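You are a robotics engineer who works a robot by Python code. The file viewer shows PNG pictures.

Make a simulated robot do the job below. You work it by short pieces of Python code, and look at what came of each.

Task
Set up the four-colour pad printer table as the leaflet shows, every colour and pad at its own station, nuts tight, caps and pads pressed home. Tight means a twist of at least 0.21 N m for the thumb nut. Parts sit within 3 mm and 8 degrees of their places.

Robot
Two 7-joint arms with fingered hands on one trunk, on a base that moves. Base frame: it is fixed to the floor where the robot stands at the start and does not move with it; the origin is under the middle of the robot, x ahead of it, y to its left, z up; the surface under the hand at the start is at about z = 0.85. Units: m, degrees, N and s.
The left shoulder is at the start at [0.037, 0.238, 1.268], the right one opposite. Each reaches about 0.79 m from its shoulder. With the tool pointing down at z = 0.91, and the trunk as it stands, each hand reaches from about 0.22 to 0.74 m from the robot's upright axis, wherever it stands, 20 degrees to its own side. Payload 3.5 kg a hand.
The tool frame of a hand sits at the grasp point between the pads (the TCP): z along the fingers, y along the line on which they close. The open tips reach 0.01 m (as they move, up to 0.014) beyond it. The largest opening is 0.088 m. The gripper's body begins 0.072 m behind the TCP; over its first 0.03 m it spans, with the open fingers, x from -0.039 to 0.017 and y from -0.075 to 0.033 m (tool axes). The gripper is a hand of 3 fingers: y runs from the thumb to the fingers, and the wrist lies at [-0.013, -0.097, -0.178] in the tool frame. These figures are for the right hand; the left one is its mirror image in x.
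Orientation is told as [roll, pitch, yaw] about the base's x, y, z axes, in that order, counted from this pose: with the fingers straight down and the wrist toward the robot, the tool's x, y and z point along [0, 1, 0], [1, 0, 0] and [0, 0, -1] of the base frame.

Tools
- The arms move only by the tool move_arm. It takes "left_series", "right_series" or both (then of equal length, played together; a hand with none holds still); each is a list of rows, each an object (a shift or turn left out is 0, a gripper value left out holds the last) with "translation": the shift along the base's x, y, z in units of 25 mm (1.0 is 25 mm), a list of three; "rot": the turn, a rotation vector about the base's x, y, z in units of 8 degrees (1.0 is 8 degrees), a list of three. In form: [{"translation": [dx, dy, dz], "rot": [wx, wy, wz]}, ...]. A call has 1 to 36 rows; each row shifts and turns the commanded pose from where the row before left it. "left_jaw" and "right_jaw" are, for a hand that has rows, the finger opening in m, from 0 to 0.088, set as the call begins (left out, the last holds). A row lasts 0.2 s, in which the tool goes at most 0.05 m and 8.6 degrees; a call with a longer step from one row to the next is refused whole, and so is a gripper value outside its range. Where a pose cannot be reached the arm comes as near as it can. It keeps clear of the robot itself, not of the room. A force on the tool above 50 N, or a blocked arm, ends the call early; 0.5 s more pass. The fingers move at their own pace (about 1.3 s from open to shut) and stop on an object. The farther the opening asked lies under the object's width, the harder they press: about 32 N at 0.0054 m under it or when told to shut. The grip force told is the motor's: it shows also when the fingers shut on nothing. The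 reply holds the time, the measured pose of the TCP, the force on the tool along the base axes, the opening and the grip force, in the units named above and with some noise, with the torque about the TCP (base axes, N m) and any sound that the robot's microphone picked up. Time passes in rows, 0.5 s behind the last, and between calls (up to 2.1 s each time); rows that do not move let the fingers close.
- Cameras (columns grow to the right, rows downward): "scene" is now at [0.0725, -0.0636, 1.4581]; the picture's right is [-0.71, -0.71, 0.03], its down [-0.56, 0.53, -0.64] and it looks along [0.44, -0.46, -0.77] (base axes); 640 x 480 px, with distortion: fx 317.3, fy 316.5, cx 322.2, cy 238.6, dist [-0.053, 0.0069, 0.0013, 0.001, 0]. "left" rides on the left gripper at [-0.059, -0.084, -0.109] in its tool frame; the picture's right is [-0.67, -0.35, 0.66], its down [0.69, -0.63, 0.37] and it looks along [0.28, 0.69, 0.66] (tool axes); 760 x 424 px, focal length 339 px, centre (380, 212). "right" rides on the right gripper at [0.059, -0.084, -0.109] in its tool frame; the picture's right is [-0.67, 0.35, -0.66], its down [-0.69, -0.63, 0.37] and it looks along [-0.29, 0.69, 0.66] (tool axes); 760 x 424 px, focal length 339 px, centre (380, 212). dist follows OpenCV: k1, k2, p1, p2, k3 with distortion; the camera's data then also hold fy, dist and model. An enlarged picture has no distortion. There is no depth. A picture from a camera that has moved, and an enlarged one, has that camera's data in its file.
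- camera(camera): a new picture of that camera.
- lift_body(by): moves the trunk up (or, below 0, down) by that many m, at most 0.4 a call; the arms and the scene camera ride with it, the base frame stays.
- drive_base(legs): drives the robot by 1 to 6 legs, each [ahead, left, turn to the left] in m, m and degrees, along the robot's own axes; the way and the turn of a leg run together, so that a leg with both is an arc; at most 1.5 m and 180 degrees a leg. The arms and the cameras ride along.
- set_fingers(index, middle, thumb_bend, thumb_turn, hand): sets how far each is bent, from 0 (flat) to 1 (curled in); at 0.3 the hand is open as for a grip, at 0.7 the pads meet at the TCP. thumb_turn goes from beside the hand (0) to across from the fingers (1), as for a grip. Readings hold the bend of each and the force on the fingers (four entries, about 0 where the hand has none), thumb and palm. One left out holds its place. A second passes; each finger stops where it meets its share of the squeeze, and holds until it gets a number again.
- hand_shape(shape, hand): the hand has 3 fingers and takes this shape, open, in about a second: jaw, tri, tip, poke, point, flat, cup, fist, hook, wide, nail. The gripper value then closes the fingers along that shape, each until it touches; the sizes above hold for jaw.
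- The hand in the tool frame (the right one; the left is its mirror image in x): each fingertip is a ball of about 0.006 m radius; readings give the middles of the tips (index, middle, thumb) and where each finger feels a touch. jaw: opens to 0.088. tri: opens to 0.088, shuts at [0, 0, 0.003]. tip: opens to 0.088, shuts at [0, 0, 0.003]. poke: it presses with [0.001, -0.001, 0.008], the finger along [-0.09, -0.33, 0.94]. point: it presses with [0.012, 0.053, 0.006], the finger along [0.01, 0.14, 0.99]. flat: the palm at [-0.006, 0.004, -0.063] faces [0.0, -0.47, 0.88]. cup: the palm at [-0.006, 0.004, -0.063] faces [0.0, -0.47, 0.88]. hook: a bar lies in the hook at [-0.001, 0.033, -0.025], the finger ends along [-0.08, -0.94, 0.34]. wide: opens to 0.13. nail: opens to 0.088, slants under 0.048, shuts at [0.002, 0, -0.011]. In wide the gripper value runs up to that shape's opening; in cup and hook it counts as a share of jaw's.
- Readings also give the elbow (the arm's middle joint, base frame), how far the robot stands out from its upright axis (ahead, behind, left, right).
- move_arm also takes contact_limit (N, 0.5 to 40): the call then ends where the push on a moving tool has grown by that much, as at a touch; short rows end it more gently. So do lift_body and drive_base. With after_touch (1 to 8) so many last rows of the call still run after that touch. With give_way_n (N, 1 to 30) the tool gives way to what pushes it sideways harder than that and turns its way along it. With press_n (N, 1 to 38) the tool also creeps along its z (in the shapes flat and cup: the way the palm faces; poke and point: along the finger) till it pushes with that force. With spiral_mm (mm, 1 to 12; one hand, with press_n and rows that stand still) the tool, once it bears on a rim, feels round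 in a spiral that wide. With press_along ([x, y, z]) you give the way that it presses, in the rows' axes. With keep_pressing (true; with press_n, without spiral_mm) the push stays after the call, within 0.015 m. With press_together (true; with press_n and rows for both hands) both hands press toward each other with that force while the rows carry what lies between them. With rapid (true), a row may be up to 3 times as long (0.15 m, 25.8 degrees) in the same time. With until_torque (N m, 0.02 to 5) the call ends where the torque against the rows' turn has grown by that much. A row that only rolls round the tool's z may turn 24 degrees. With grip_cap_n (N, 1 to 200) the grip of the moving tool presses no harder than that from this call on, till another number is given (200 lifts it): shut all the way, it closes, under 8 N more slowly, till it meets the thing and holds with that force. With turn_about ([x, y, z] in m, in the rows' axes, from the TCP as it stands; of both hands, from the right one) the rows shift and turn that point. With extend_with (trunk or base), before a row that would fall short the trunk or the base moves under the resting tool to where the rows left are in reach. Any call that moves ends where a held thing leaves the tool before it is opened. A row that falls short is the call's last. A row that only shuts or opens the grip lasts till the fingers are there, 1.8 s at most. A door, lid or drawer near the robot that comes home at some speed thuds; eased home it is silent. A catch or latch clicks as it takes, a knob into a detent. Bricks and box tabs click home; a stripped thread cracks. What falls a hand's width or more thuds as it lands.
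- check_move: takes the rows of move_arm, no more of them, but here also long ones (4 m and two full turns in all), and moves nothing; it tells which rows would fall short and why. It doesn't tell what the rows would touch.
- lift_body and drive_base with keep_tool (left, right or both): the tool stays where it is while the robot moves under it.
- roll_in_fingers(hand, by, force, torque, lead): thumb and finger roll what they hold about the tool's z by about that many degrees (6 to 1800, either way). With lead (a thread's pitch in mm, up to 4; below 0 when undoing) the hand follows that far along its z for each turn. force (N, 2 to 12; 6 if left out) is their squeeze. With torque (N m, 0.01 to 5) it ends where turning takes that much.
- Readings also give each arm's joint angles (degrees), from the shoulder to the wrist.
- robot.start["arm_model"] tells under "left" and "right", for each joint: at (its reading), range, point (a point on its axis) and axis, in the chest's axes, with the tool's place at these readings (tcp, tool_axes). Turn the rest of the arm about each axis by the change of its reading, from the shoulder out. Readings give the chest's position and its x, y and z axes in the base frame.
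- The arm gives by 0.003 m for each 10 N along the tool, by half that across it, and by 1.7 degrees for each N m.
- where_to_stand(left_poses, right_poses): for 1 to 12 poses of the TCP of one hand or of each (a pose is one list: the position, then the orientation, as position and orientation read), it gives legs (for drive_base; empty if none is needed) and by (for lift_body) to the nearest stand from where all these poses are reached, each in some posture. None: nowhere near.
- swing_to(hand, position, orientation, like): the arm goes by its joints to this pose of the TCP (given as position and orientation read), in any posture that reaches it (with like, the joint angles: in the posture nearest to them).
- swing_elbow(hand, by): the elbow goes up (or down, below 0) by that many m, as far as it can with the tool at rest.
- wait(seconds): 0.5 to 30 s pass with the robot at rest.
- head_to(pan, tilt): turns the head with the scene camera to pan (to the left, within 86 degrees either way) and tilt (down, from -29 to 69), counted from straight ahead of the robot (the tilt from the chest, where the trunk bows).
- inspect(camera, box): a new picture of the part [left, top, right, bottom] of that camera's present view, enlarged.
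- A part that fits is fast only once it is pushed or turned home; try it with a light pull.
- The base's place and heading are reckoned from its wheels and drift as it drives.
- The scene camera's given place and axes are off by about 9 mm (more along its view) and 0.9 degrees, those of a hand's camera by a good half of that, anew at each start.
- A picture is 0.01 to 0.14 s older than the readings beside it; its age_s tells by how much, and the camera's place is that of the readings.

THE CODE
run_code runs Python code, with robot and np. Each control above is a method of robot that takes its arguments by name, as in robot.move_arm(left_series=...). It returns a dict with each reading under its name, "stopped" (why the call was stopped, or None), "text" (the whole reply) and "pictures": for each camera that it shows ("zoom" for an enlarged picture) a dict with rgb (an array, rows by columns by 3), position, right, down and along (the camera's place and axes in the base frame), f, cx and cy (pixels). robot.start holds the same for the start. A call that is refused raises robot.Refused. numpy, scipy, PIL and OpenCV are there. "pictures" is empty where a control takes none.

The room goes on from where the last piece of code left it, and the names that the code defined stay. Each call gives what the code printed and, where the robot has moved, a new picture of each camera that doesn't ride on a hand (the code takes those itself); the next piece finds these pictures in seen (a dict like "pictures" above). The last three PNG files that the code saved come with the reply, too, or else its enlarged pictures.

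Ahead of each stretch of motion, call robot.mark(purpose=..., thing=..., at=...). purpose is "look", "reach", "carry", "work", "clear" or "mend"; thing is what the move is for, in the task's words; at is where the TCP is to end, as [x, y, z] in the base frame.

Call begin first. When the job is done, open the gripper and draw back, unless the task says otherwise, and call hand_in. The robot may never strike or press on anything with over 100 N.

Request:
begin()

```text
The code runs in /workdir/runs/start0.
time_s: 0.0
left_position: [0.463, -0.0451, 1.0971]
left_orientation: [0.1, 0.1, 0.1]
left_contact_force: [0.4, 0.5, -0.2]
left_wrist_torque: [0.01, -0.01, -0.01]
left_width: 0.0876
left_finger_force: 0.0
left_shape: jaw
left_bend: [0.3, 0.3, 0.3, 0.97]
left_finger forces: [0.0, 0.1, 0.1, 0.0, 0.1, 0.0]
left_fingertips: [[-0.0054, 0.049, 0.0023], [0.0087, 0.051, 0.0031], [0.0004, -0.0499, 0.0013]]
left_joint angles: [50.5, -10.3, -25.2, 99.3, 53.5, -150.9, 99.8]
left_elbow: [0.2474, 0.1373, 1.0737]
right_position: [0.3298, -0.3969, 1.0806]
right_orientation: [0.0, 0.1, 0.0]
right_contact_force: [-0.1, -0.1, 0.3]
right_wrist_torque: [-0.03, 0.02, 0.0]
right_width: 0.0874
right_finger_force: 0.1
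right_shape: jaw
right_bend: [0.3, 0.3, 0.3, 0.97]
right_finger forces: [0.1, 0.0, 0.1, 0.0, 0.0, 0.0]
right_fingertips: [[0.0054, 0.0492, 0.0022], [-0.0088, 0.0497, 0.0032], [0.0003, -0.05, 0.0006]]
right_joint angles: [0.7, 140.0, -31.2, 137.1, 35.4, -13.8, 103.4]
right_elbow: [0.0516, -0.4419, 1.4842]
trunk travel left (down, up): [-0.337, 0.117]
robot x, y, heading: [-0.0018, 0.0003, 0.1]
stands out: [0.528, 0.23, 0.312, 0.519]
chest position: [-0.0158, -0.0022, 1.2627]
chest axes: [[0.9992, 0.0001, -0.0397], [0.0, 1.0, 0.0017], [0.0397, -0.0017, 0.9992]]
head pan, tilt: [-45.0, 48.8]
at 0 s; pictures: scene
```

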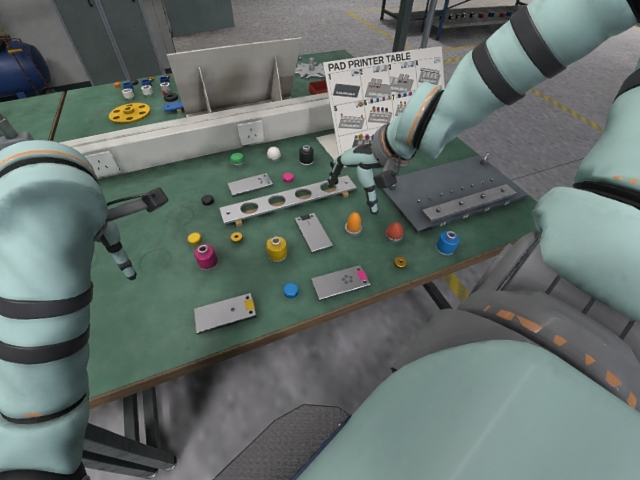

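```python
print(robot.start.keys())
print({k:v for k,v in robot.start.items() if k not in('pictures','text')})
p=robot.start['pictures']['scene']
print({k:v for k,v in p.items() if k!='rgb'})
r=robot.inspect(camera='scene',box=[320,40,450,160])
print(r['text'])
r=robot.inspect(camera='scene',box=[380,140,540,260])
r=robot.inspect(camera='scene',box=[180,130,400,340])
```

```text
dict_keys(['stopped', 'text', 'time_s', 'left_position', 'left_orientation', 'left_contact_force', 'left_wrist_torque', 'left_width', 'left_finger_force', 'left_shape', 'left_bend', 'left_finger forces', 'left_fingertips', 'left_joint angles', 'left_elbow', 'right_position', 'right_orientation', 'right_contact_force', 'right_wrist_torque', 'right_width', 'right_finger_force', 'right_shape', 'right_bend', 'right_finger forces', 'right_fingertips', 'right_joint angles', 'right_elbow', 'trunk travel left (down, up)', 'robot x, y, heading', 'stands out', 'chest position', 'chest axes', 'head pan, tilt', 'pictures', 'arm_model'])
{'stopped': None, 'time_s': 0.0, 'left_position': [0.463, -0.0451, 1.0971], 'left_orientation': [0.1, 0.1, 0.1], 'left_contact_force': [0.4, 0.5, -0.2], 'left_wrist_torque': [0.01, -0.01, -0.01], 'left_width': 0.0876, 'left_finger_force': 0.0, 'left_shape': 'jaw', 'left_bend': [0.3, 0.3, 0.3, 0.97], 'left_finger forces': [0.0, 0.1, 0.1, 0.0, 0.1, 0.0], 'left_fingertips': [[-0.0054, 0.049, 0.0023], [0.0087, 0.051, 0.0031], [0.0004, -0.0499, 0.0013]], 'left_joint angles': [50.5, -10.3, -25.2, 99.3, 53.5, -150.9, 99.8], 'left_elbow': [0.2474, 0.1373, 1.0737], 'right_position': [0.3298, -0.3969, 1.0806], 'right_orientation': [0.0, 0.1, 0.0], 'right_contact_force': [-0.1, -0.1, 0.3], 'right_wrist_torque': [-0.03, 0.02, 0.0], 'right_width': 0.0874, 'right_finger_force': 0.1, 'right_shape':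 'jaw', 'right_bend': [0.3, 0.3, 0.3, 0.97], 'right_finger forces': [0.1, 0.0, 0.1, 0.0, 0.0, 0.0], 'right_fingertips': [[0.0054, 0.0492, 0.0022], [-0.0088, 0.0497, 0.0032], [0.0003, -0.05, 0.0006]], 'right_joint angles': [0.7, 140.0, -31.2, 137.1, 35.4, -13.8, 103.4], 'right_elbow': [0.0516, -0.4419, 1.4842], 'trunk travel left (down, up)': [-0.337, 0.117], 'robot x, y, heading': [-0.0018, 0.0003, 0.1], 'stands out': [0.528, 0.23, 0.312, 0.519], 'chest position': [-0.0158, -0.0022, 1.2627], 'chest axes': [[0.9992, 0.0001, -0.0397], [0.0, 1.0, 0.0017], [0.0397, -0.0017, 0.9992]], 'head pan, tilt': [-45.0, 48.8], 'arm_model': {'left': {'at': [50.49, -10.31, -25.17, 99.26, 53.49, -150.92, 99.75], 'range': [[-66.0, 170.0], [-23.0, 147.0], [-147.0, 147.0], [2.0, 144.0], [-164.0, 164.0], [-164.0, 164.0], [-172.0, 172.0]], 'point': [[0.038, 0.1752, 0.0008], [0.0533, 0.2404, 0.0077], [0.1152, 0.2155, -0.0532], [0.2719, 0.1401, -0.1758], [0.3216, 0.079, -0.1208], [0.3813, -0.0279, 0.0301], [0.4161, -0.028, -0.0125]], 'axis': [[0.0004, -0.9558, -0.2939], [0.635, -0.2268, 0.7384], [-0.6854, 0.2756, 0.674], [-0.5926, -0.749, -0.2964], [-0.3074, 0.5504, -0.7763], [-0.9773, 0.1462, -0.1537], [-0.6333, 0.0016, 0.7739]], 'slides': [False, False, False, False, False, False, False], 'tcp': [0.4852, -0.041, -0.1437], 'tool_axes': [[-0.0002, 1.0, -0.0023], [0.9992, 0.0003, 0.04], [0.04, -0.0023, -0.9992]]}, 'right': {'at': [0.74, 139.97, -31.2, 137.12, 35.42, -13.79, 103.42], 'range': [[-66.0, 170.0], [-23.0, 147.0], [-147.0, 147.0], [2.0, 144.0], [-164.0, 164.0], [-164.0, 164.0], [-172.0, 172.0]], 'point': [[0.0379, -0.1708, 0.0014], [0.0382, -0.2382, 0.0015], [0.0375, -0.2962, 0.0708], [0.0606, -0.4429, 0.2232], [0.1328, -0.4453, 0.1601], [0.2479, -0.406, 0.0085], [0.2828, -0.4061, -0.0341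]], 'axis': [[-0.0005, -0.9548, 0.2972], [-0.9999, -0.0038, -0.0139], [-0.0082, -0.6418, 0.7668], [0.5079, 0.6578, 0.5561], [0.5922, 0.2022, -0.78], [0.9686, 0.2013, 0.1462], [0.6335, -0.0015, -0.7737]], 'slides': [False, False, False, False, False, False, False], 'tcp': [0.3519, -0.3937, -0.1653], 'tool_axes': [[0.0, 1.0, -0.0019], [0.9992, 0.0001, 0.0403], [0.0403, -0.0019, -0.9992]]}}}
{'position': array([ 0.0725, -0.0636,  1.4581]), 'right': array([-0.7064, -0.7073,  0.0269]), 'down': array([-0.5578,  0.533 , -0.6362]), 'along': array([ 0.4357, -0.4644, -0.7711]), 'f': 317.3, 'cx': 322.2, 'cy': 238.6, 'fy': 316.5, 'dist': array([-0.053 ,  0.0069,  0.0013,  0.001 ,  0.    ]), 'model': 'radial', 'age_s': 0.049}
3.80 times; it has an f, cx and cy of its own
at 0 s; pictures: 002_zoom.png, 003_zoom.png, 004_zoom.png
```

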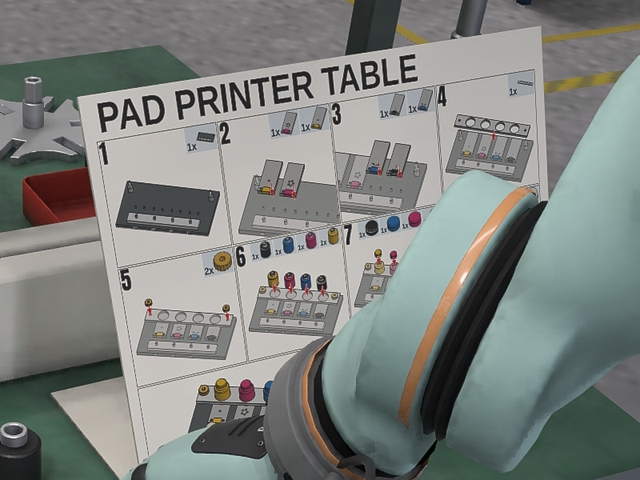

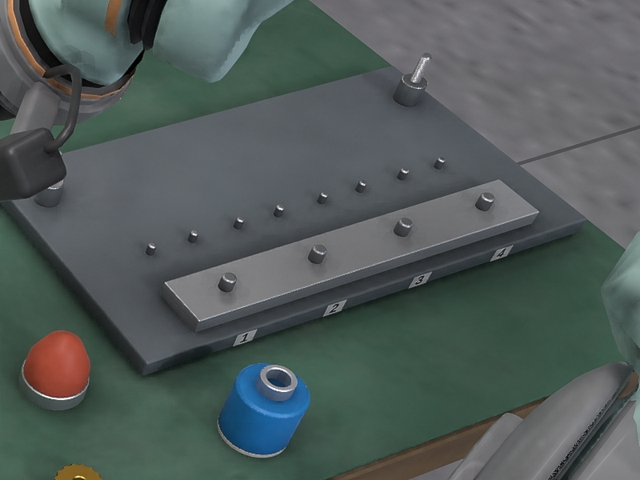

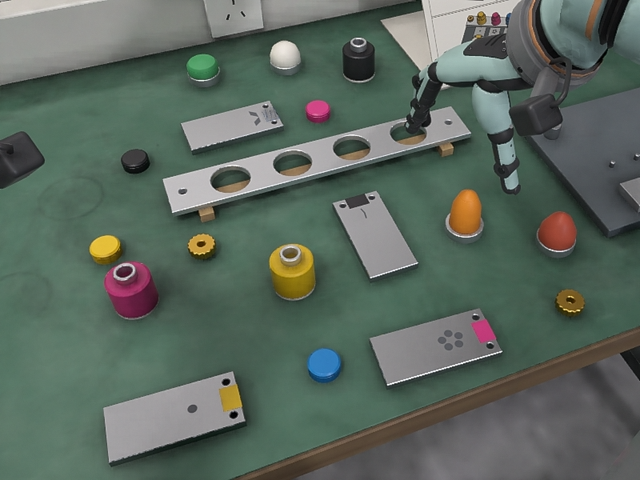

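```python
from PIL import Image
import cv2
def save(p,name):
    Image.fromarray(p['rgb']).save(name)
S0=robot.start['pictures']['scene']
R0=robot.camera(camera='right')['pictures']['right']; save(R0,'r.png')
L0=robot.camera(camera='left')['pictures']['left']; save(L0,'l.png')
print({k:v for k,v in R0.items() if k!='rgb'})
print({k:v for k,v in L0.items() if k!='rgb'})
```

```text
{'position': array([ 0.2468, -0.3378,  1.1885]), 'right': array([ 0.3497, -0.6706,  0.6542]), 'down': array([-0.6283, -0.6858, -0.3672]), 'along': array([ 0.6949, -0.2827, -0.6612]), 'f': 338.9, 'cx': 380.0, 'cy': 212.0, 'age_s': 0.056}
{'position': array([ 0.3799, -0.1053,  1.2061]), 'right': array([-0.3494, -0.6696, -0.6553]), 'down': array([-0.6293,  0.6859, -0.3653]), 'along': array([ 0.6941,  0.2848, -0.6612]), 'f': 338.9, 'cx': 380.0, 'cy': 212.0, 'age_s': 0.037}
at 0 s; pictures: r.png, l.png
```

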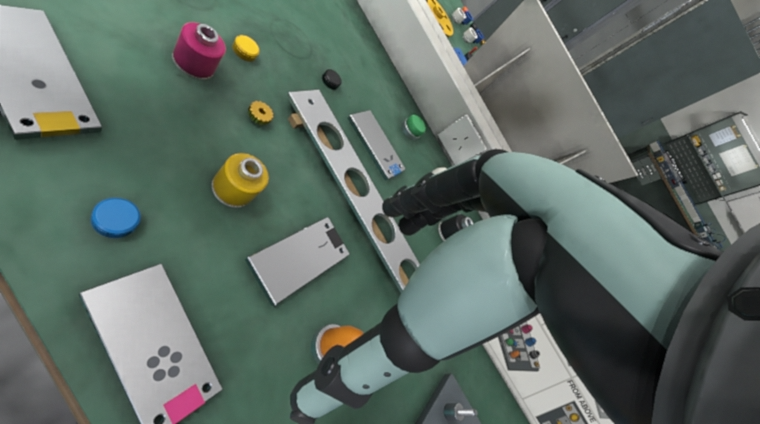

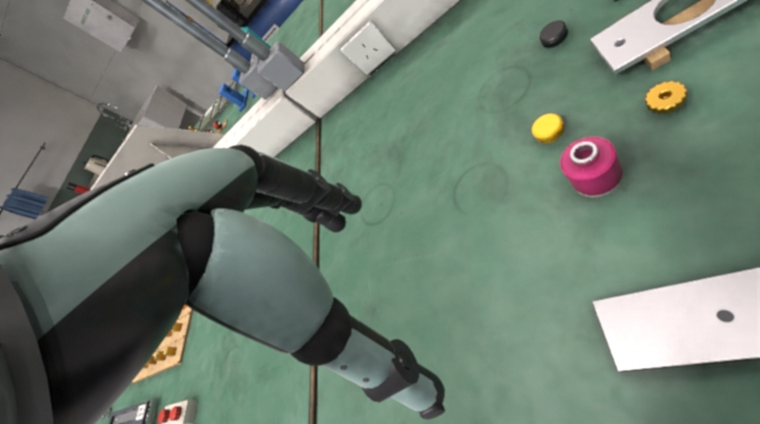

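```python
def Rm(p): return np.stack([p['right'],p['down'],p['along']],1)
def ortho(R):
    u,s,vt=np.linalg.svd(R); return u@vt
def K(p): return np.array([[p['f'],0,p['cx']],[0,p.get('fy',p['f']),p['cy']],[0,0,1.]])
def ray(p,u,v):
    d=p.get('dist',None)
    if d is not None:
        xy=cv2.undistortPoints(np.array([[[u,v]]],float),K(p),np.array(d,float))[0,0]
    else:
        xy=np.array([(u-p['cx'])/p['f'],(v-p['cy'])/p.get('fy',p['f'])])
    r=ortho(Rm(p))@np.array([xy[0],xy[1],1.]); return r/np.linalg.norm(r)
def hit(p,u,v,z):
    r=ray(p,u,v); o=np.array(p['position']); return o+r*(z-o[2])/r[2]
def proj(p,X):
    X=np.atleast_2d(np.array(X,float)); c=(X-np.array(p['position']))@ortho(Rm(p))
    d=p.get('dist',None)
    uv,_=cv2.projectPoints(c,np.zeros(3),np.zeros(3),K(p),None if d is None else np.array(d,float))
    return uv[:,0,:].squeeze()
def tri(obs):
    A=np.zeros((3,3));b=np.zeros(3)
    for p,u,v in obs:
        r=ray(p,u,v);M=np.eye(3)-np.outer(r,r);A+=M;b+=M@np.array(p['position'])
    X=np.linalg.solve(A,b)
    return X,[np.round(proj(p,X)-[u,v],1) for p,u,v in obs]
def topview(p,z,x0,x1,y0,y1,res=0.0005,name=None,grid=0.05):
    # picture up = +x, left=+y
    xs=np.arange(x1,x0,-res); ys=np.arange(y1,y0,-res)
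    X,Y=np.meshgrid(xs,ys,indexing='ij')
    P=np.stack([X.ravel(),Y.ravel(),np.full(X.size,z)],1)
    c=(P-np.array(p['position']))@ortho(Rm(p))
    x=c[:,0]/c[:,2];y=c[:,1]/c[:,2]
    d=p.get('dist',None)
    if d is not None:
        r2=x*x+y*y;k=1+d[0]*r2+d[1]*r2*r2
        x,y=x*k+2*d[2]*x*y+d[3]*(r2+2*x*x),y*k+d[2]*(r2+2*y*y)+2*d[3]*x*y
    u=x*p['f']+p['cx'];v=y*p.get('fy',p['f'])+p['cy']
    u[c[:,2]<0.01]=-10
    im=cv2.remap(p['rgb'],u.reshape(X.shape).astype('f4'),v.reshape(X.shape).astype('f4'),cv2.INTER_CUBIC)
    im=np.ascontiguousarray(im)
    if grid:
        for gx in np.arange(np.ceil(x0/grid)*grid,x1,grid):
            r=int(round((x1-gx)/res)); ov=im.copy(); cv2.line(ov,(0,r),(im.shape[1],r),(255,255,0),1); im=cv2.addWeighted(ov,.35,im,.65,0); cv2.putText(im,'%.3f'%gx,(2,r-2),0,.4,(255,255,0),1)
        for gy in np.arange(np.ceil(y0/grid)*grid,y1,grid):
            r=int(round((y1-gy)/res)); ov=im.copy(); cv2.line(ov,(r,0),(r,im.shape[0]),(255,255,0),1); im=cv2.addWeighted(ov,.35,im,.65,0); cv2.putText(im,'%.3f'%gy,(r+2,12),0,.4,(255,255,0),1)
    if name: Image.fromarray(im).save(name)
    return im
print(tri([(S0,291,289),(R0,116,215)]))
print(tri([(S0,194,237.5),(R0,247,46),(L0,547,126)]))
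print(tri([(S0,237,236),(R0,261,111),(L0,666,95)]))
print(tri([(S0,233,309.5),(R0,39,84),(L0,725,316)]))
topview(S0,0.85,0.15,0.8,-0.95,0.05,res=0.0008,name='t.png')
```

```text
(array([ 0.35899195, -0.27392461,  0.86317628]), [array([-1.2, -1. ]), array([-2.7,  3.3])])
(array([ 0.64203519, -0.19572338,  0.85322318]), [array([-3.4, -0.2]), array([1.9, 0.6]), array([7.2, 0.6])])
(array([ 0.57148396, -0.27434931,  0.85519893]), [array([-3.7, -0.2]), array([2.6, 1.9]), array([9.4, 1.1])])
(array([ 0.41245884, -0.15399296,  0.85044921]), [array([-2.9,  0.1]), array([2.3, 2.7]), array([8.4, 1.7])])
at 0 s; pictures: t.png
```

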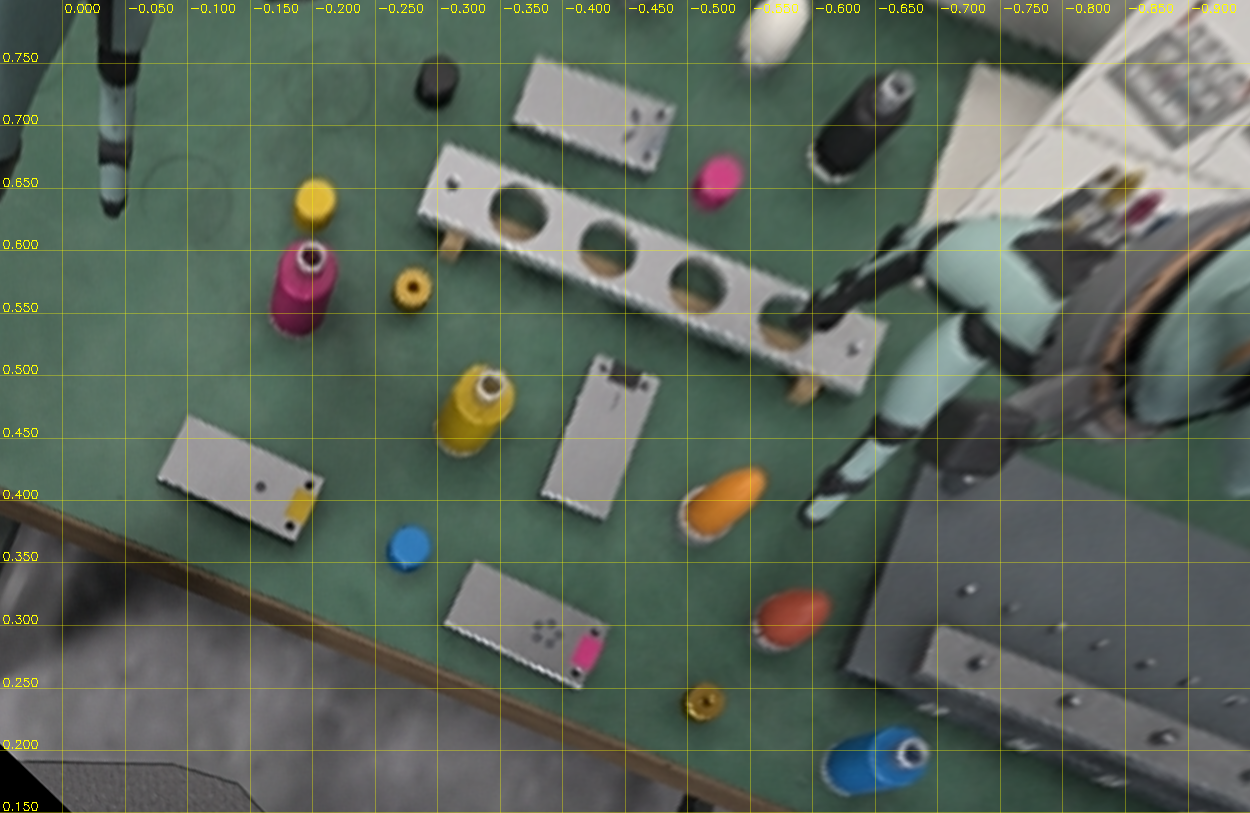

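```python
topview(S0,0.85,-0.1,0.95,-1.25,0.15,res=0.0012,name='t.png',grid=0.1)
r=robot.inspect(camera='scene',box=[320,45,400,125])
r2=robot.inspect(camera='scene',box=[370,40,450,120])
save(r['pictures']['zoom'],'a.png');save(r2['pictures']['zoom'],'b.png')
```

```text
at 0 s; pictures: t.png, a.png, b.png
```

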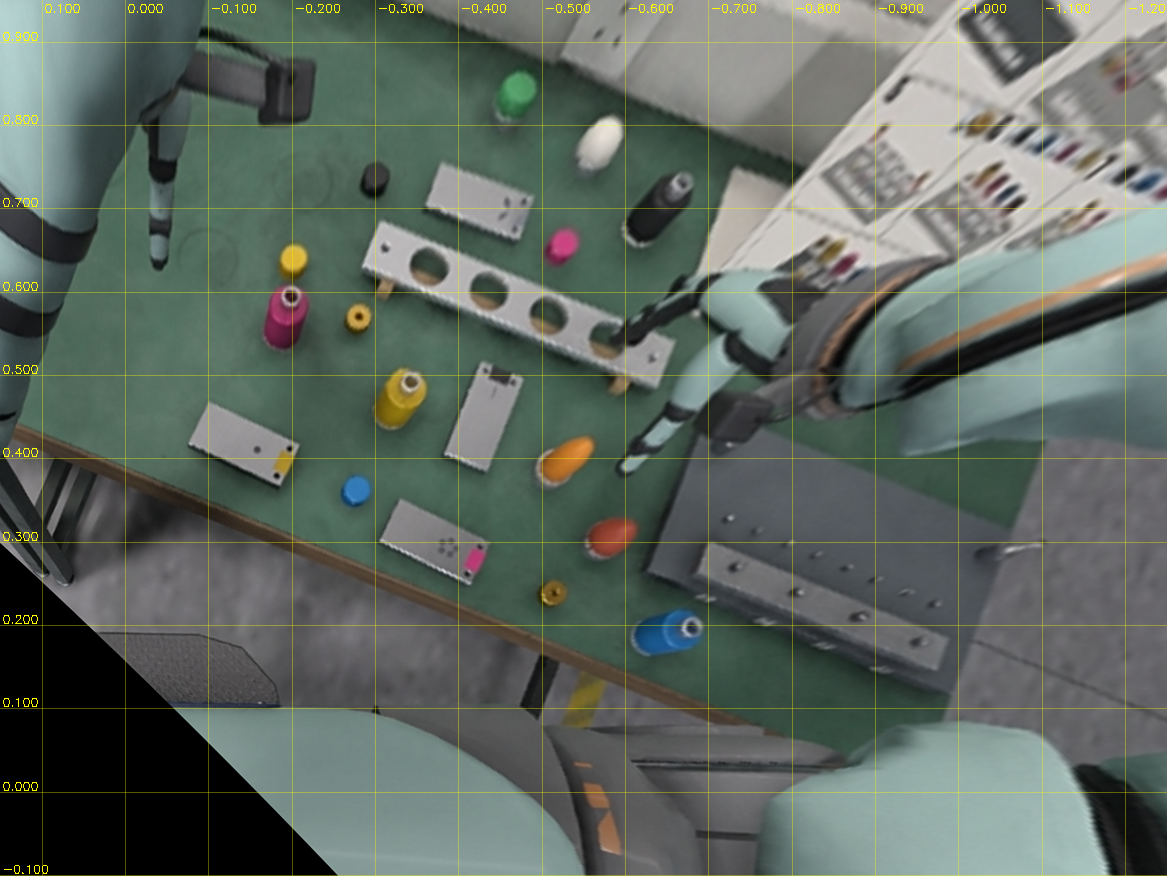

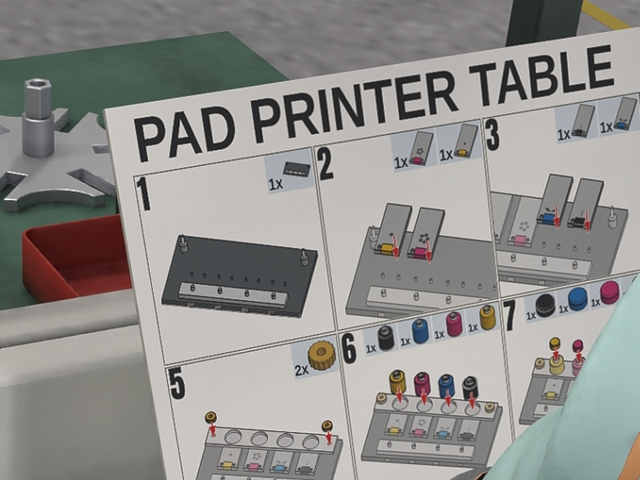

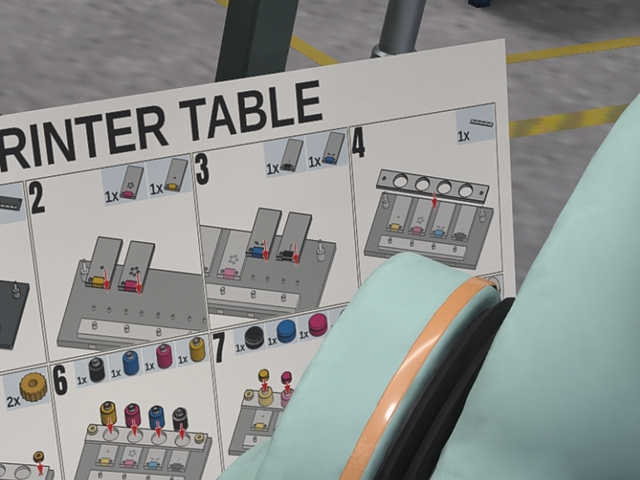

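```python
def zoom(cam,box,name=None):
    p=robot.inspect(camera=cam,box=[int(b) for b in box])['pictures']['zoom']
    if name: save(p,name)
    return p
za=zoom('scene',[185,275,285,350],'a.png')
print({k:v for k,v in za.items() if k!='rgb'},za['rgb'].shape)
zb=zoom('right',[0,0,190,150],'b.png')
print({k:v for k,v in zb.items() if k!='rgb'},zb['rgb'].shape)
zc=zoom('right',[170,10,300,130],'c.png')
```

```text
{'position': array([ 0.0725, -0.0636,  1.4581]), 'right': array([-0.7064, -0.7073,  0.0269]), 'down': array([-0.5578,  0.533 , -0.6362]), 'along': array([ 0.4357, -0.4644, -0.7711]), 'f': 1982.6, 'cx': 872.4, 'cy': -228.5, 'age_s': 0.049} (480, 640, 3)
{'position': array([ 0.2468, -0.3378,  1.1885]), 'right': array([ 0.3497, -0.6706,  0.6542]), 'down': array([-0.6283, -0.6858, -0.3672]), 'along': array([ 0.6949, -0.2827, -0.6612]), 'f': 958.1, 'cx': 1074.1, 'cy': 599.3, 'age_s': 0.056} (424, 760, 3)
at 0 s; pictures: a.png, b.png, c.png
```

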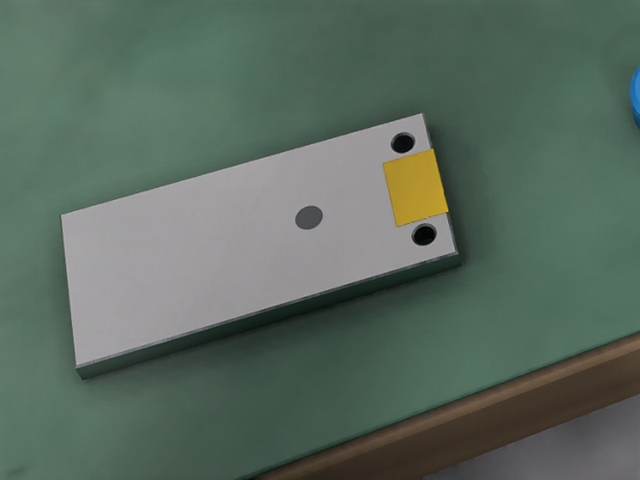

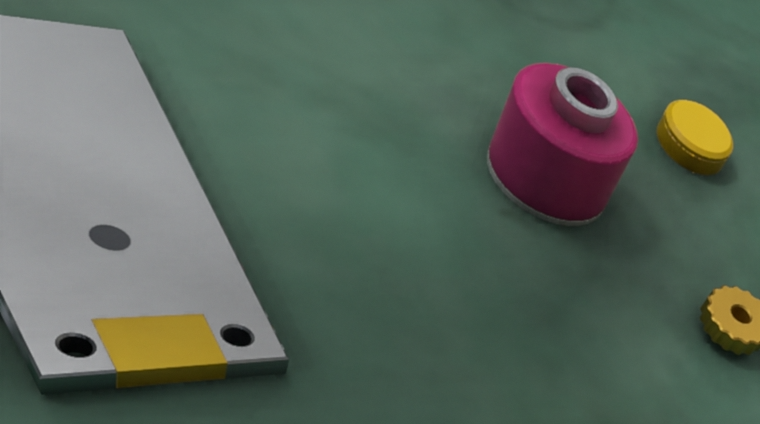

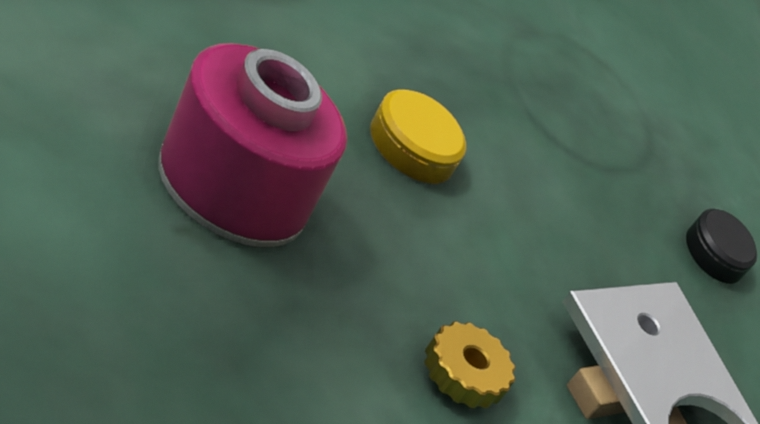

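```python
import time, pickle
def mosaic(cam,box=None,z=4):
    base=robot.camera(camera=cam)['pictures'][cam]
    H,W=base['rgb'].shape[:2]
    if box is None: box=[0,0,W,H]
    tw,th=W/z,H/z
    f=base['f']*z
    # extent in normalized coords
    pts=np.array([[box[0],box[1]],[box[2],box[1]],[box[0],box[3]],[box[2],box[3]]],float)
    R=ortho(Rm(base)); n=np.array([(R.T@ray(base,*q)) for q in pts]); n=n[:,:2]/n[:,2:]
    x0,y0=n.min(0);x1,y1=n.max(0)
    OW,OH=int((x1-x0)*f),int((y1-y0)*f); cx,cy=-x0*f,-y0*f
    out=np.zeros((OH,OW,3),np.uint8)
    nx=max(1,int(np.ceil((box[2]-box[0]-tw)/(tw*0.92)))+1); ny=max(1,int(np.ceil((box[3]-box[1]-th)/(th*0.92)))+1)
    for l in np.linspace(box[0],max(box[0],box[2]-tw),nx):
        for t in np.linspace(box[1],max(box[1],box[3]-th),ny):
            l2=min(l,W-tw);t2=min(t,H-th)
            p=zoom(cam,[l2,t2,l2+tw,t2+th])
            s=f/p['f']; sy=f/p.get('fy',p['f'])
            M=np.array([[s,0,cx-p['cx']*s],[0,sy,cy-p['cy']*sy]])
            w=cv2.warpAffine(p['rgb'],M,(OW,OH),flags=cv2.INTER_CUBIC,borderMode=cv2.BORDER_REPLICATE)
            m=cv2.warpAffine(np.ones(p['rgb'].shape[:2],np.uint8),M,(OW,OH),flags=cv2.INTER_NEAREST)>0
            out[m]=w[m]
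    return dict(rgb=out,position=base['position'],right=base['right'],down=base['down'],along=base['along'],f=f,cx=cx,cy=cy,cam=cam)
t=time.time()
MS0=mosaic('scene',[170,130,550,345],5)
print(time.time()-t,MS0['rgb'].shape)
MR0=mosaic('right',[0,0,570,424],3)
ML0=mosaic('left',[500,0,760,400],3)
print(time.time()-t)
save(MS0,'a.png');save(MR0,'b.png')
```

```text
15.601529836654663 (1112, 1952, 3)
82.50599718093872
at 0 s; pictures: a.png, b.png
```

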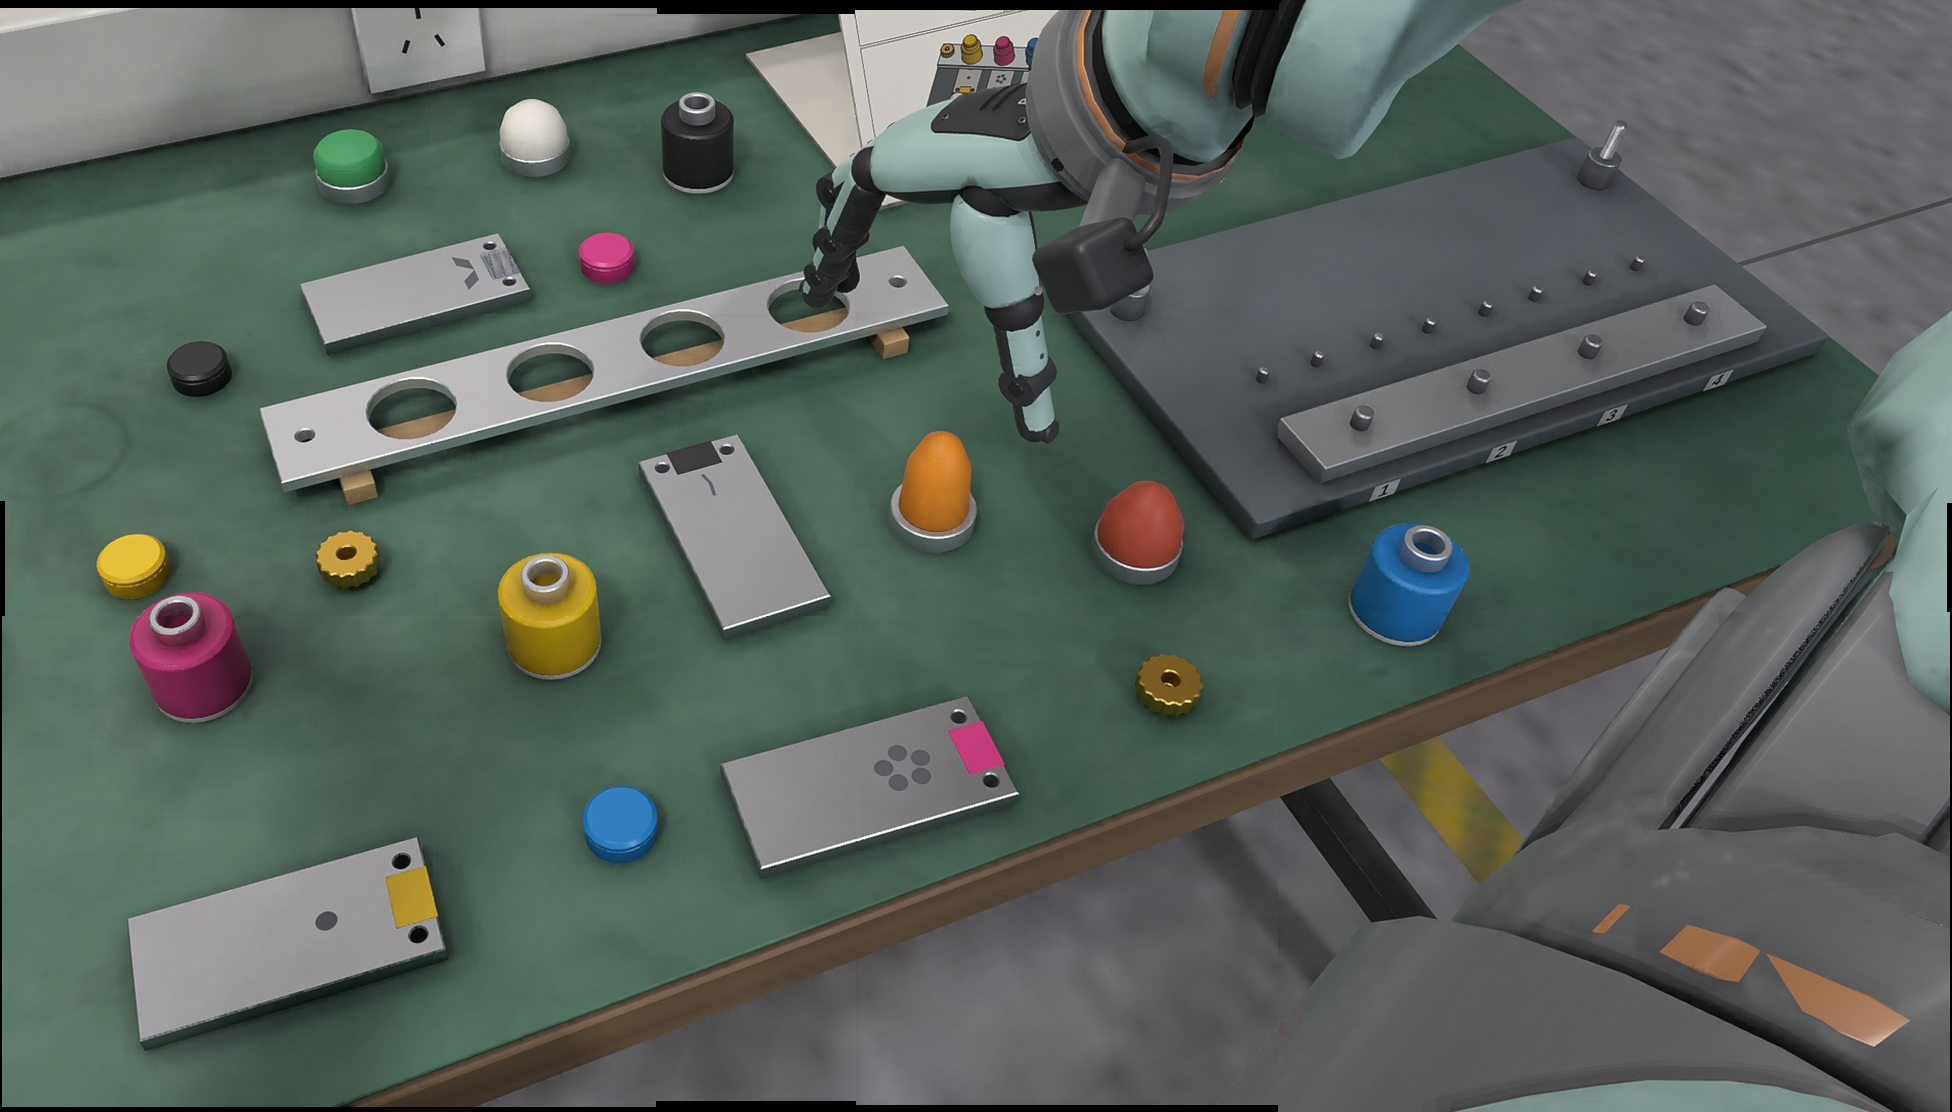

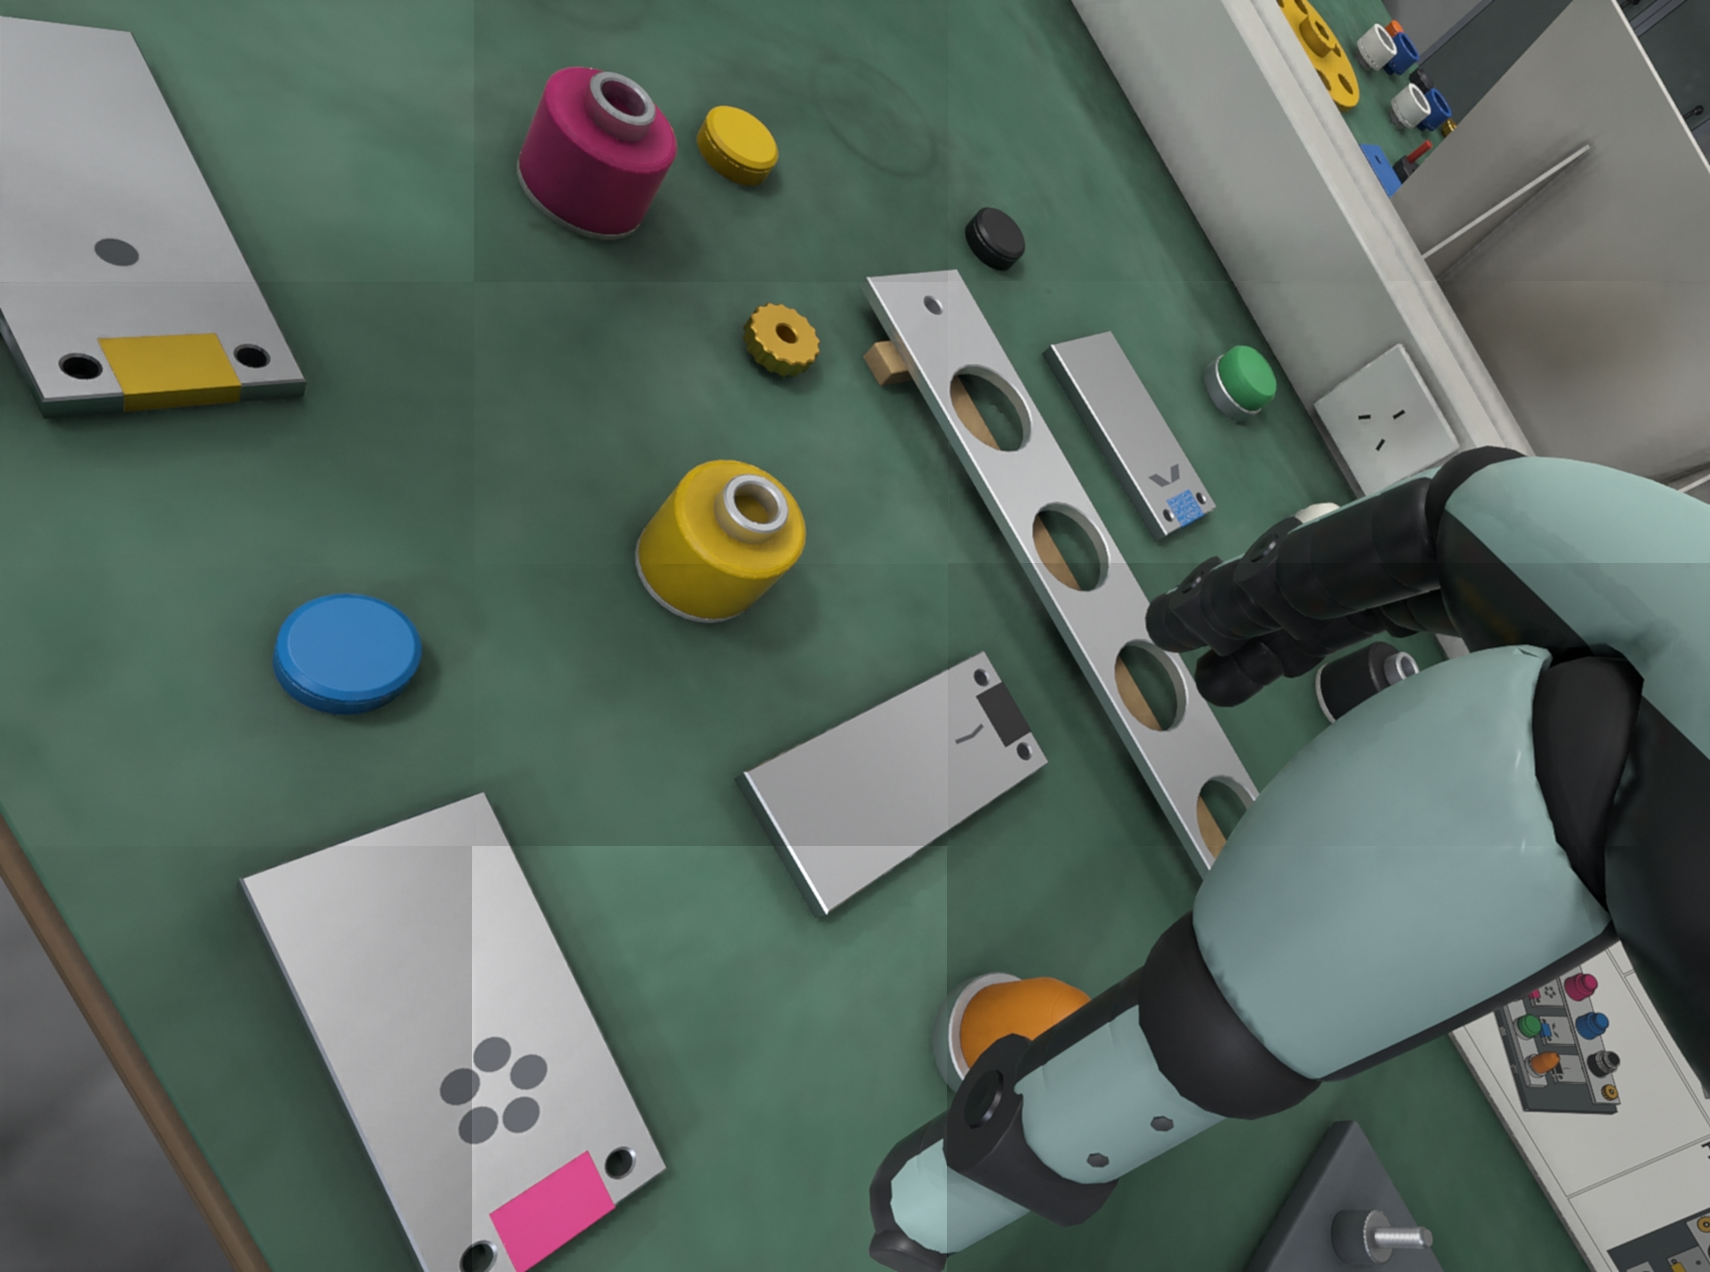

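```python
from scipy.spatial.transform import Rotation as Rot
from scipy.optimize import least_squares
AM=robot.start['arm_model']
R_down=np.array([[0,1,0],[1,0,0],[0,0,-1.]]).T
def ori2R(o): return Rot.from_euler('xyz',o,degrees=True).as_matrix()@R_down
def R2ori(R): return Rot.from_matrix(R@R_down.T).as_euler('xyz',degrees=True)
def rotm(a,t):
    a=a/np.linalg.norm(a);Kx=np.array([[0,-a[2],a[1]],[a[2],0,-a[0]],[-a[1],a[0],0]])
    return np.eye(3)+np.sin(t)*Kx+(1-np.cos(t))*Kx@Kx
_M={h:{k:np.array(AM[h][k],float) for k in('at','range','point','axis','tcp','tool_axes')} for h in('left','right')}
def fk(h,q,full=False):
    m=_M[h];R=np.eye(3);t=np.zeros(3);pts=[];axs=[]
    for i in range(7):
        pts.append(R@m['point'][i]+t);axs.append(R@m['axis'][i])
        Ri=rotm(m['axis'][i],np.radians(q[i]-m['at'][i]));ti=m['point'][i]-Ri@m['point'][i]
        t=R@ti+t;R=R@Ri
    p=R@m['tcp']+t;Rt=R@ortho(m['tool_axes'].T)
    return (p,Rt,np.array(pts),np.array(axs)) if full else (p,Rt)
def ik(h,p,R,q0,margin=4,it=60):
    m=_M[h];q=np.array(q0,float);lo=m['range'][:,0]+margin;hi=m['range'][:,1]-margin
    for k in range(it):
        pp,RR,pts,axs=fk(h,q,True)
        e=np.r_[p-pp,0.3*Rot.from_matrix(R@RR.T).as_rotvec()]
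        if np.linalg.norm(e)<3e-4: return q,np.linalg.norm(e)
        J=np.r_[np.cross(axs,pp-pts).T,0.3*axs.T]
        free=np.ones(7,bool)
        for _ in range(3):
            Jf=J*free; dq=Jf.T@np.linalg.solve(Jf@Jf.T+1e-4*np.eye(6),e)
            bad=((q<=lo)&(dq<0))|((q>=hi)&(dq>0))
            if not (bad&free).any():break
            free&=~bad
        dq=np.degrees(dq);s=min(1,20/max(1e-9,np.abs(dq).max()))
        q=np.clip(q+dq*s,lo,hi)
    return q,np.linalg.norm(e)
CH=np.array(robot.start['chest position']);CR=ortho(np.array(robot.start['chest axes']).T)
def tochest(p,R,ch=None,cr=None):
    ch=CH if ch is None else ch; cr=CR if cr is None else cr
    return cr.T@(np.array(p)-ch),cr.T@R
for h in('left','right'):
    p,R=fk(h,robot.start[h+'_joint angles']);print(CR@p+CH,R2ori(CR@R))
rng=np.random.default_rng(0)
def iks(h,p,R,n=12,ch=None,cr=None):
    pc,Rc=tochest(p,R,ch,cr);out=[];m=_M[h]
    for k in range(n):
        q0=m['at'] if k==0 else rng.uniform(m['range'][:,0],m['range'][:,1])
        q,e=ik(h,pc,Rc,q0)
        if e<1e-3: out.append(q)
    return out
t=time.time()
for x in(0.35,0.5,0.62,0.72):
    for y in(0.2,0.0,-0.2,-0.4):
        s=''
        for yaw in range(-180,180,15):
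            s+='#' if iks('right',[x,y,0.86],ori2R([0,0,yaw]),4) else '.'
            if yaw%90==75:s+='|'
        print(x,y,s)
print(time.time()-t)
```

```text
[ 0.46322534 -0.043109    1.09998963] [-0.08506825 -0.05868682  0.02004444]
[ 0.32921637 -0.39591904  1.08282611] [-0.08536898 -0.01544397  0.01515008]
0.35 0.2 ......|......|.#####|#.#...|
0.35 0.0 ###..#|.#.###|###.##|####.#|
0.35 -0.2 #.####|..##.#|##.###|######|
0.35 -0.4 ####.#|######|######|####.#|
0.5 0.2 ......|......|..##..|......|
0.5 0.0 ......|.#####|###.##|##....|
0.5 -0.2 ...###|.#####|######|####..|
0.5 -0.4 ....##|######|######|#.....|
0.62 0.2 ......|......|......|......|
0.62 0.0 ......|......|###...|......|
0.62 -0.2 ......|..##.#|####..|......|
0.62 -0.4 ......|...#.#|##....|......|
0.72 0.2 ......|......|......|......|
0.72 0.0 ......|......|......|......|
0.72 -0.2 ......|......|......|......|
0.72 -0.4 ......|......|......|......|
88.38214755058289
at 0 s; pictures: none, as the robot has not moved
```

```python
TH=np.radians(-21.7)
def T2B(u,v,z=0.86): return [u*np.cos(TH)-v*np.sin(TH),u*np.sin(TH)+v*np.cos(TH),z]
def B2T(p): return np.array([p[0]*np.cos(TH)+p[1]*np.sin(TH),-p[0]*np.sin(TH)+p[1]*np.cos(TH),p[2]])
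for px in [(300,405),(345,410),(260,435),(215,475)]:
    print(px,[np.round(hit(S0,*px,z),2) for z in(0.1,0.25,0.4)])
for px in [(165,470),(135,400),(90,430),(445,312),(428,285)]:
    print('leg',px,np.round(B2T(hit(S0,*px,0)),2),np.round(B2T(hit(S0,*px,0.1)),2))
def P(u,v,z,yaw): return list(T2B(u,v,z))+[0,0,yaw-21.7]
for L,Rr in [([P(.438,.023,.86,0),P(.6,-.56,.88,-90),P(.417,-.23,.86,0),P(.6,-.635,.88,-90)],None),
             ([P(.816,-.128,.86,0),P(.6,-.71,.88,-90)],None),
             ([P(.92,-.118,.87,0),P(.5,-.71,.9,-60)],None),
             ([P(.92,-.118,.87,0)],None),
             ([P(.92,-.118,.87,0),P(.438,.023,.86,0)],[P(.6,-.785,.88,90),P(.65,-.84,.9,0)]),
             ]:
    kw={}
    if L:kw['left_poses']=L
    if Rr:kw['right_poses']=Rr
    r=robot.where_to_stand(**kw);print(r['text'])
z=zoom('scene',[60,280,480,480],'a.png')
```

```text
(300, 405) [array([ 0.3 , -0.22,  0.1 ]), array([ 0.28, -0.21,  0.25]), array([ 0.25, -0.19,  0.4 ])]
(345, 410) [array([ 0.17, -0.33,  0.1 ]), array([ 0.16, -0.3 ,  0.25]), array([ 0.15, -0.27,  0.4 ])]
(260, 435) [array([ 0.33, -0.05,  0.1 ]), array([ 0.3 , -0.05,  0.25]), array([ 0.27, -0.05,  0.4 ])]
(215, 475) [array([0.34, 0.14, 0.1 ]), array([0.31, 0.12, 0.25]), array([0.28, 0.1 , 0.4 ])]
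leg (165, 470) [0.36 0.45 0.  ] [0.34 0.42 0.1 ]
leg (135, 400) [0.66 0.54 0.  ] [0.63 0.5  0.1 ]
leg (90, 430) [0.61 0.72 0.  ] [0.58 0.67 0.1 ]
leg (445, 312) [ 0.5  -0.93  0.  ] [ 0.47 -0.87  0.1 ]
leg (428, 285) [ 0.67 -0.95  0.  ] [ 0.63 -0.88  0.1 ]
legs: [[-0.075, -0.675, 0.0]]
by: -0.2
legs: [[0.0, -0.6, 0.0], [0.0, 0.0, -15.0]]
by: -0.2
legs: [[0.075, -0.45, 0.0], [0.0, 0.0, -30.0]]
by: -0.2
legs: [[0.15, -0.3, 0.0], [0.0, 0.0, -30.0]]
by: -0.2
legs: [[0.075, -0.525, 0.0], [0.0, 0.0, -30.0]]
by: -0.2
at 0 s; pictures: scene, a.png
```

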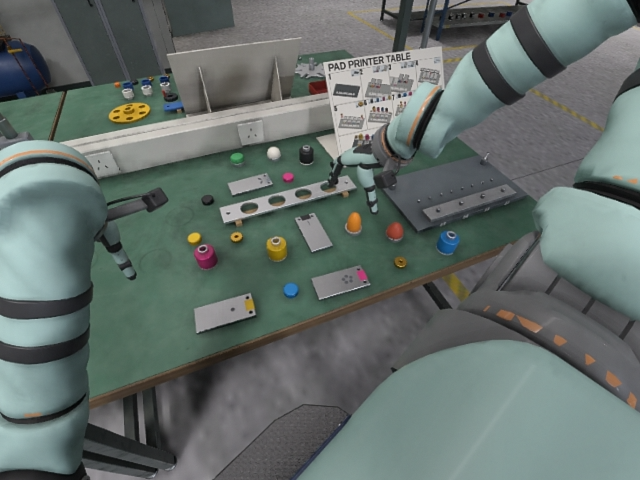

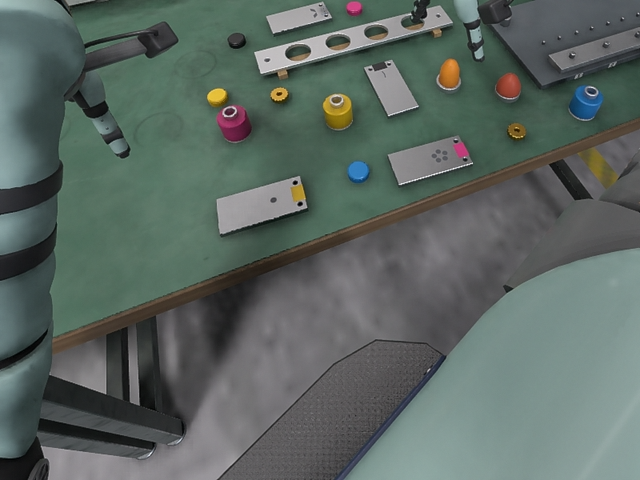

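```python
def crop(p,c,r,s,name=None,marks=None):
    # crop around pixel c, radius r (rx,ry), scale s, with tick labels
    rx,ry=(r,r) if np.isscalar(r) else r
    x0,y0=int(c[0]-rx),int(c[1]-ry)
    M=np.array([[s,0,-x0*s+(s-1)/2],[0,s,-y0*s+(s-1)/2]],float)
    im=cv2.warpAffine(p['rgb'],M,(int(2*rx*s),int(2*ry*s)),flags=cv2.INTER_CUBIC)
    step=10 if s>=4 else (20 if s>=2 else 50)
    for x in range((x0//step+1)*step,x0+2*int(rx),step):
        X=int((x-x0)*s+(s-1)/2);cv2.line(im,(X,0),(X,5),(255,255,0),1);cv2.putText(im,str(x),(X-12,16),0,.33,(255,255,0),1)
    for y in range((y0//step+1)*step,y0+2*int(ry),step):
        Y=int((y-y0)*s+(s-1)/2);cv2.line(im,(0,Y),(5,Y),(255,255,0),1);cv2.putText(im,str(y),(7,Y+4),0,.33,(255,255,0),1)
    if marks is not None:
        for m in np.atleast_2d(marks):
            X=(m[0]-x0)*s+(s-1)/2;Y=(m[1]-y0)*s+(s-1)/2
            if abs(X)<5000 and abs(Y)<5000: cv2.circle(im,(int(X*16),int(Y*16)),20,(255,0,0),-1,cv2.LINE_AA,4)
    if name: Image.fromarray(im).save(name)
    return im
def hgt(p,top,bot,z0):
    B=hit(p,*bot,z0); r=ray(p,*top);o=np.array(p['position'])
    t=np.dot(B[:2]-o[:2],r[:2])/np.dot(r[:2],r[:2]); return (o+t*r)[2]-z0
c=[hit(za,*q,0.856) for q in[(61,214),(422,113),(457,250),(77,366)]]
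print([np.linalg.norm(c[i]-c[i-1]) for i in range(4)])
print('thick',hgt(za,(77,366),(83,380),0.85),hgt(za,(457,250),(461,265),0.85))
h1,h2=hit(za,402.5,142.5,.856),hit(za,424,234.5,.856);print(np.linalg.norm(h1-h2))
print('thickR',hgt(MR0,(42,400),(47,418),0.85),hgt(MR0,(304,381),(304,396),.85))
c=[hit(MR0,*q,0.856) for q in[(131,33),(304,380),(42,400)]]
print([np.linalg.norm(c[i]-c[i-1]) for i in range(3)])
crop(MS0,(1450,350),(400,230),2,'a.png')
crop(MS0,(1160,560),(340,170),2.5,'b.png')
```

```text
[np.float64(0.0548605150993341), np.float64(0.11916290413165138), np.float64(0.053816657457384766), np.float64(0.11988324664287536)]
thick 0.0094699405342058 0.010820329967473175
0.035816908529935465
thickR 0.008863019550403695 0.008010037687072757
[np.float64(0.13032072960499763), np.float64(0.11841487227444512), np.float64(0.054963601537146446)]
at 0 s; pictures: a.png, b.png
```

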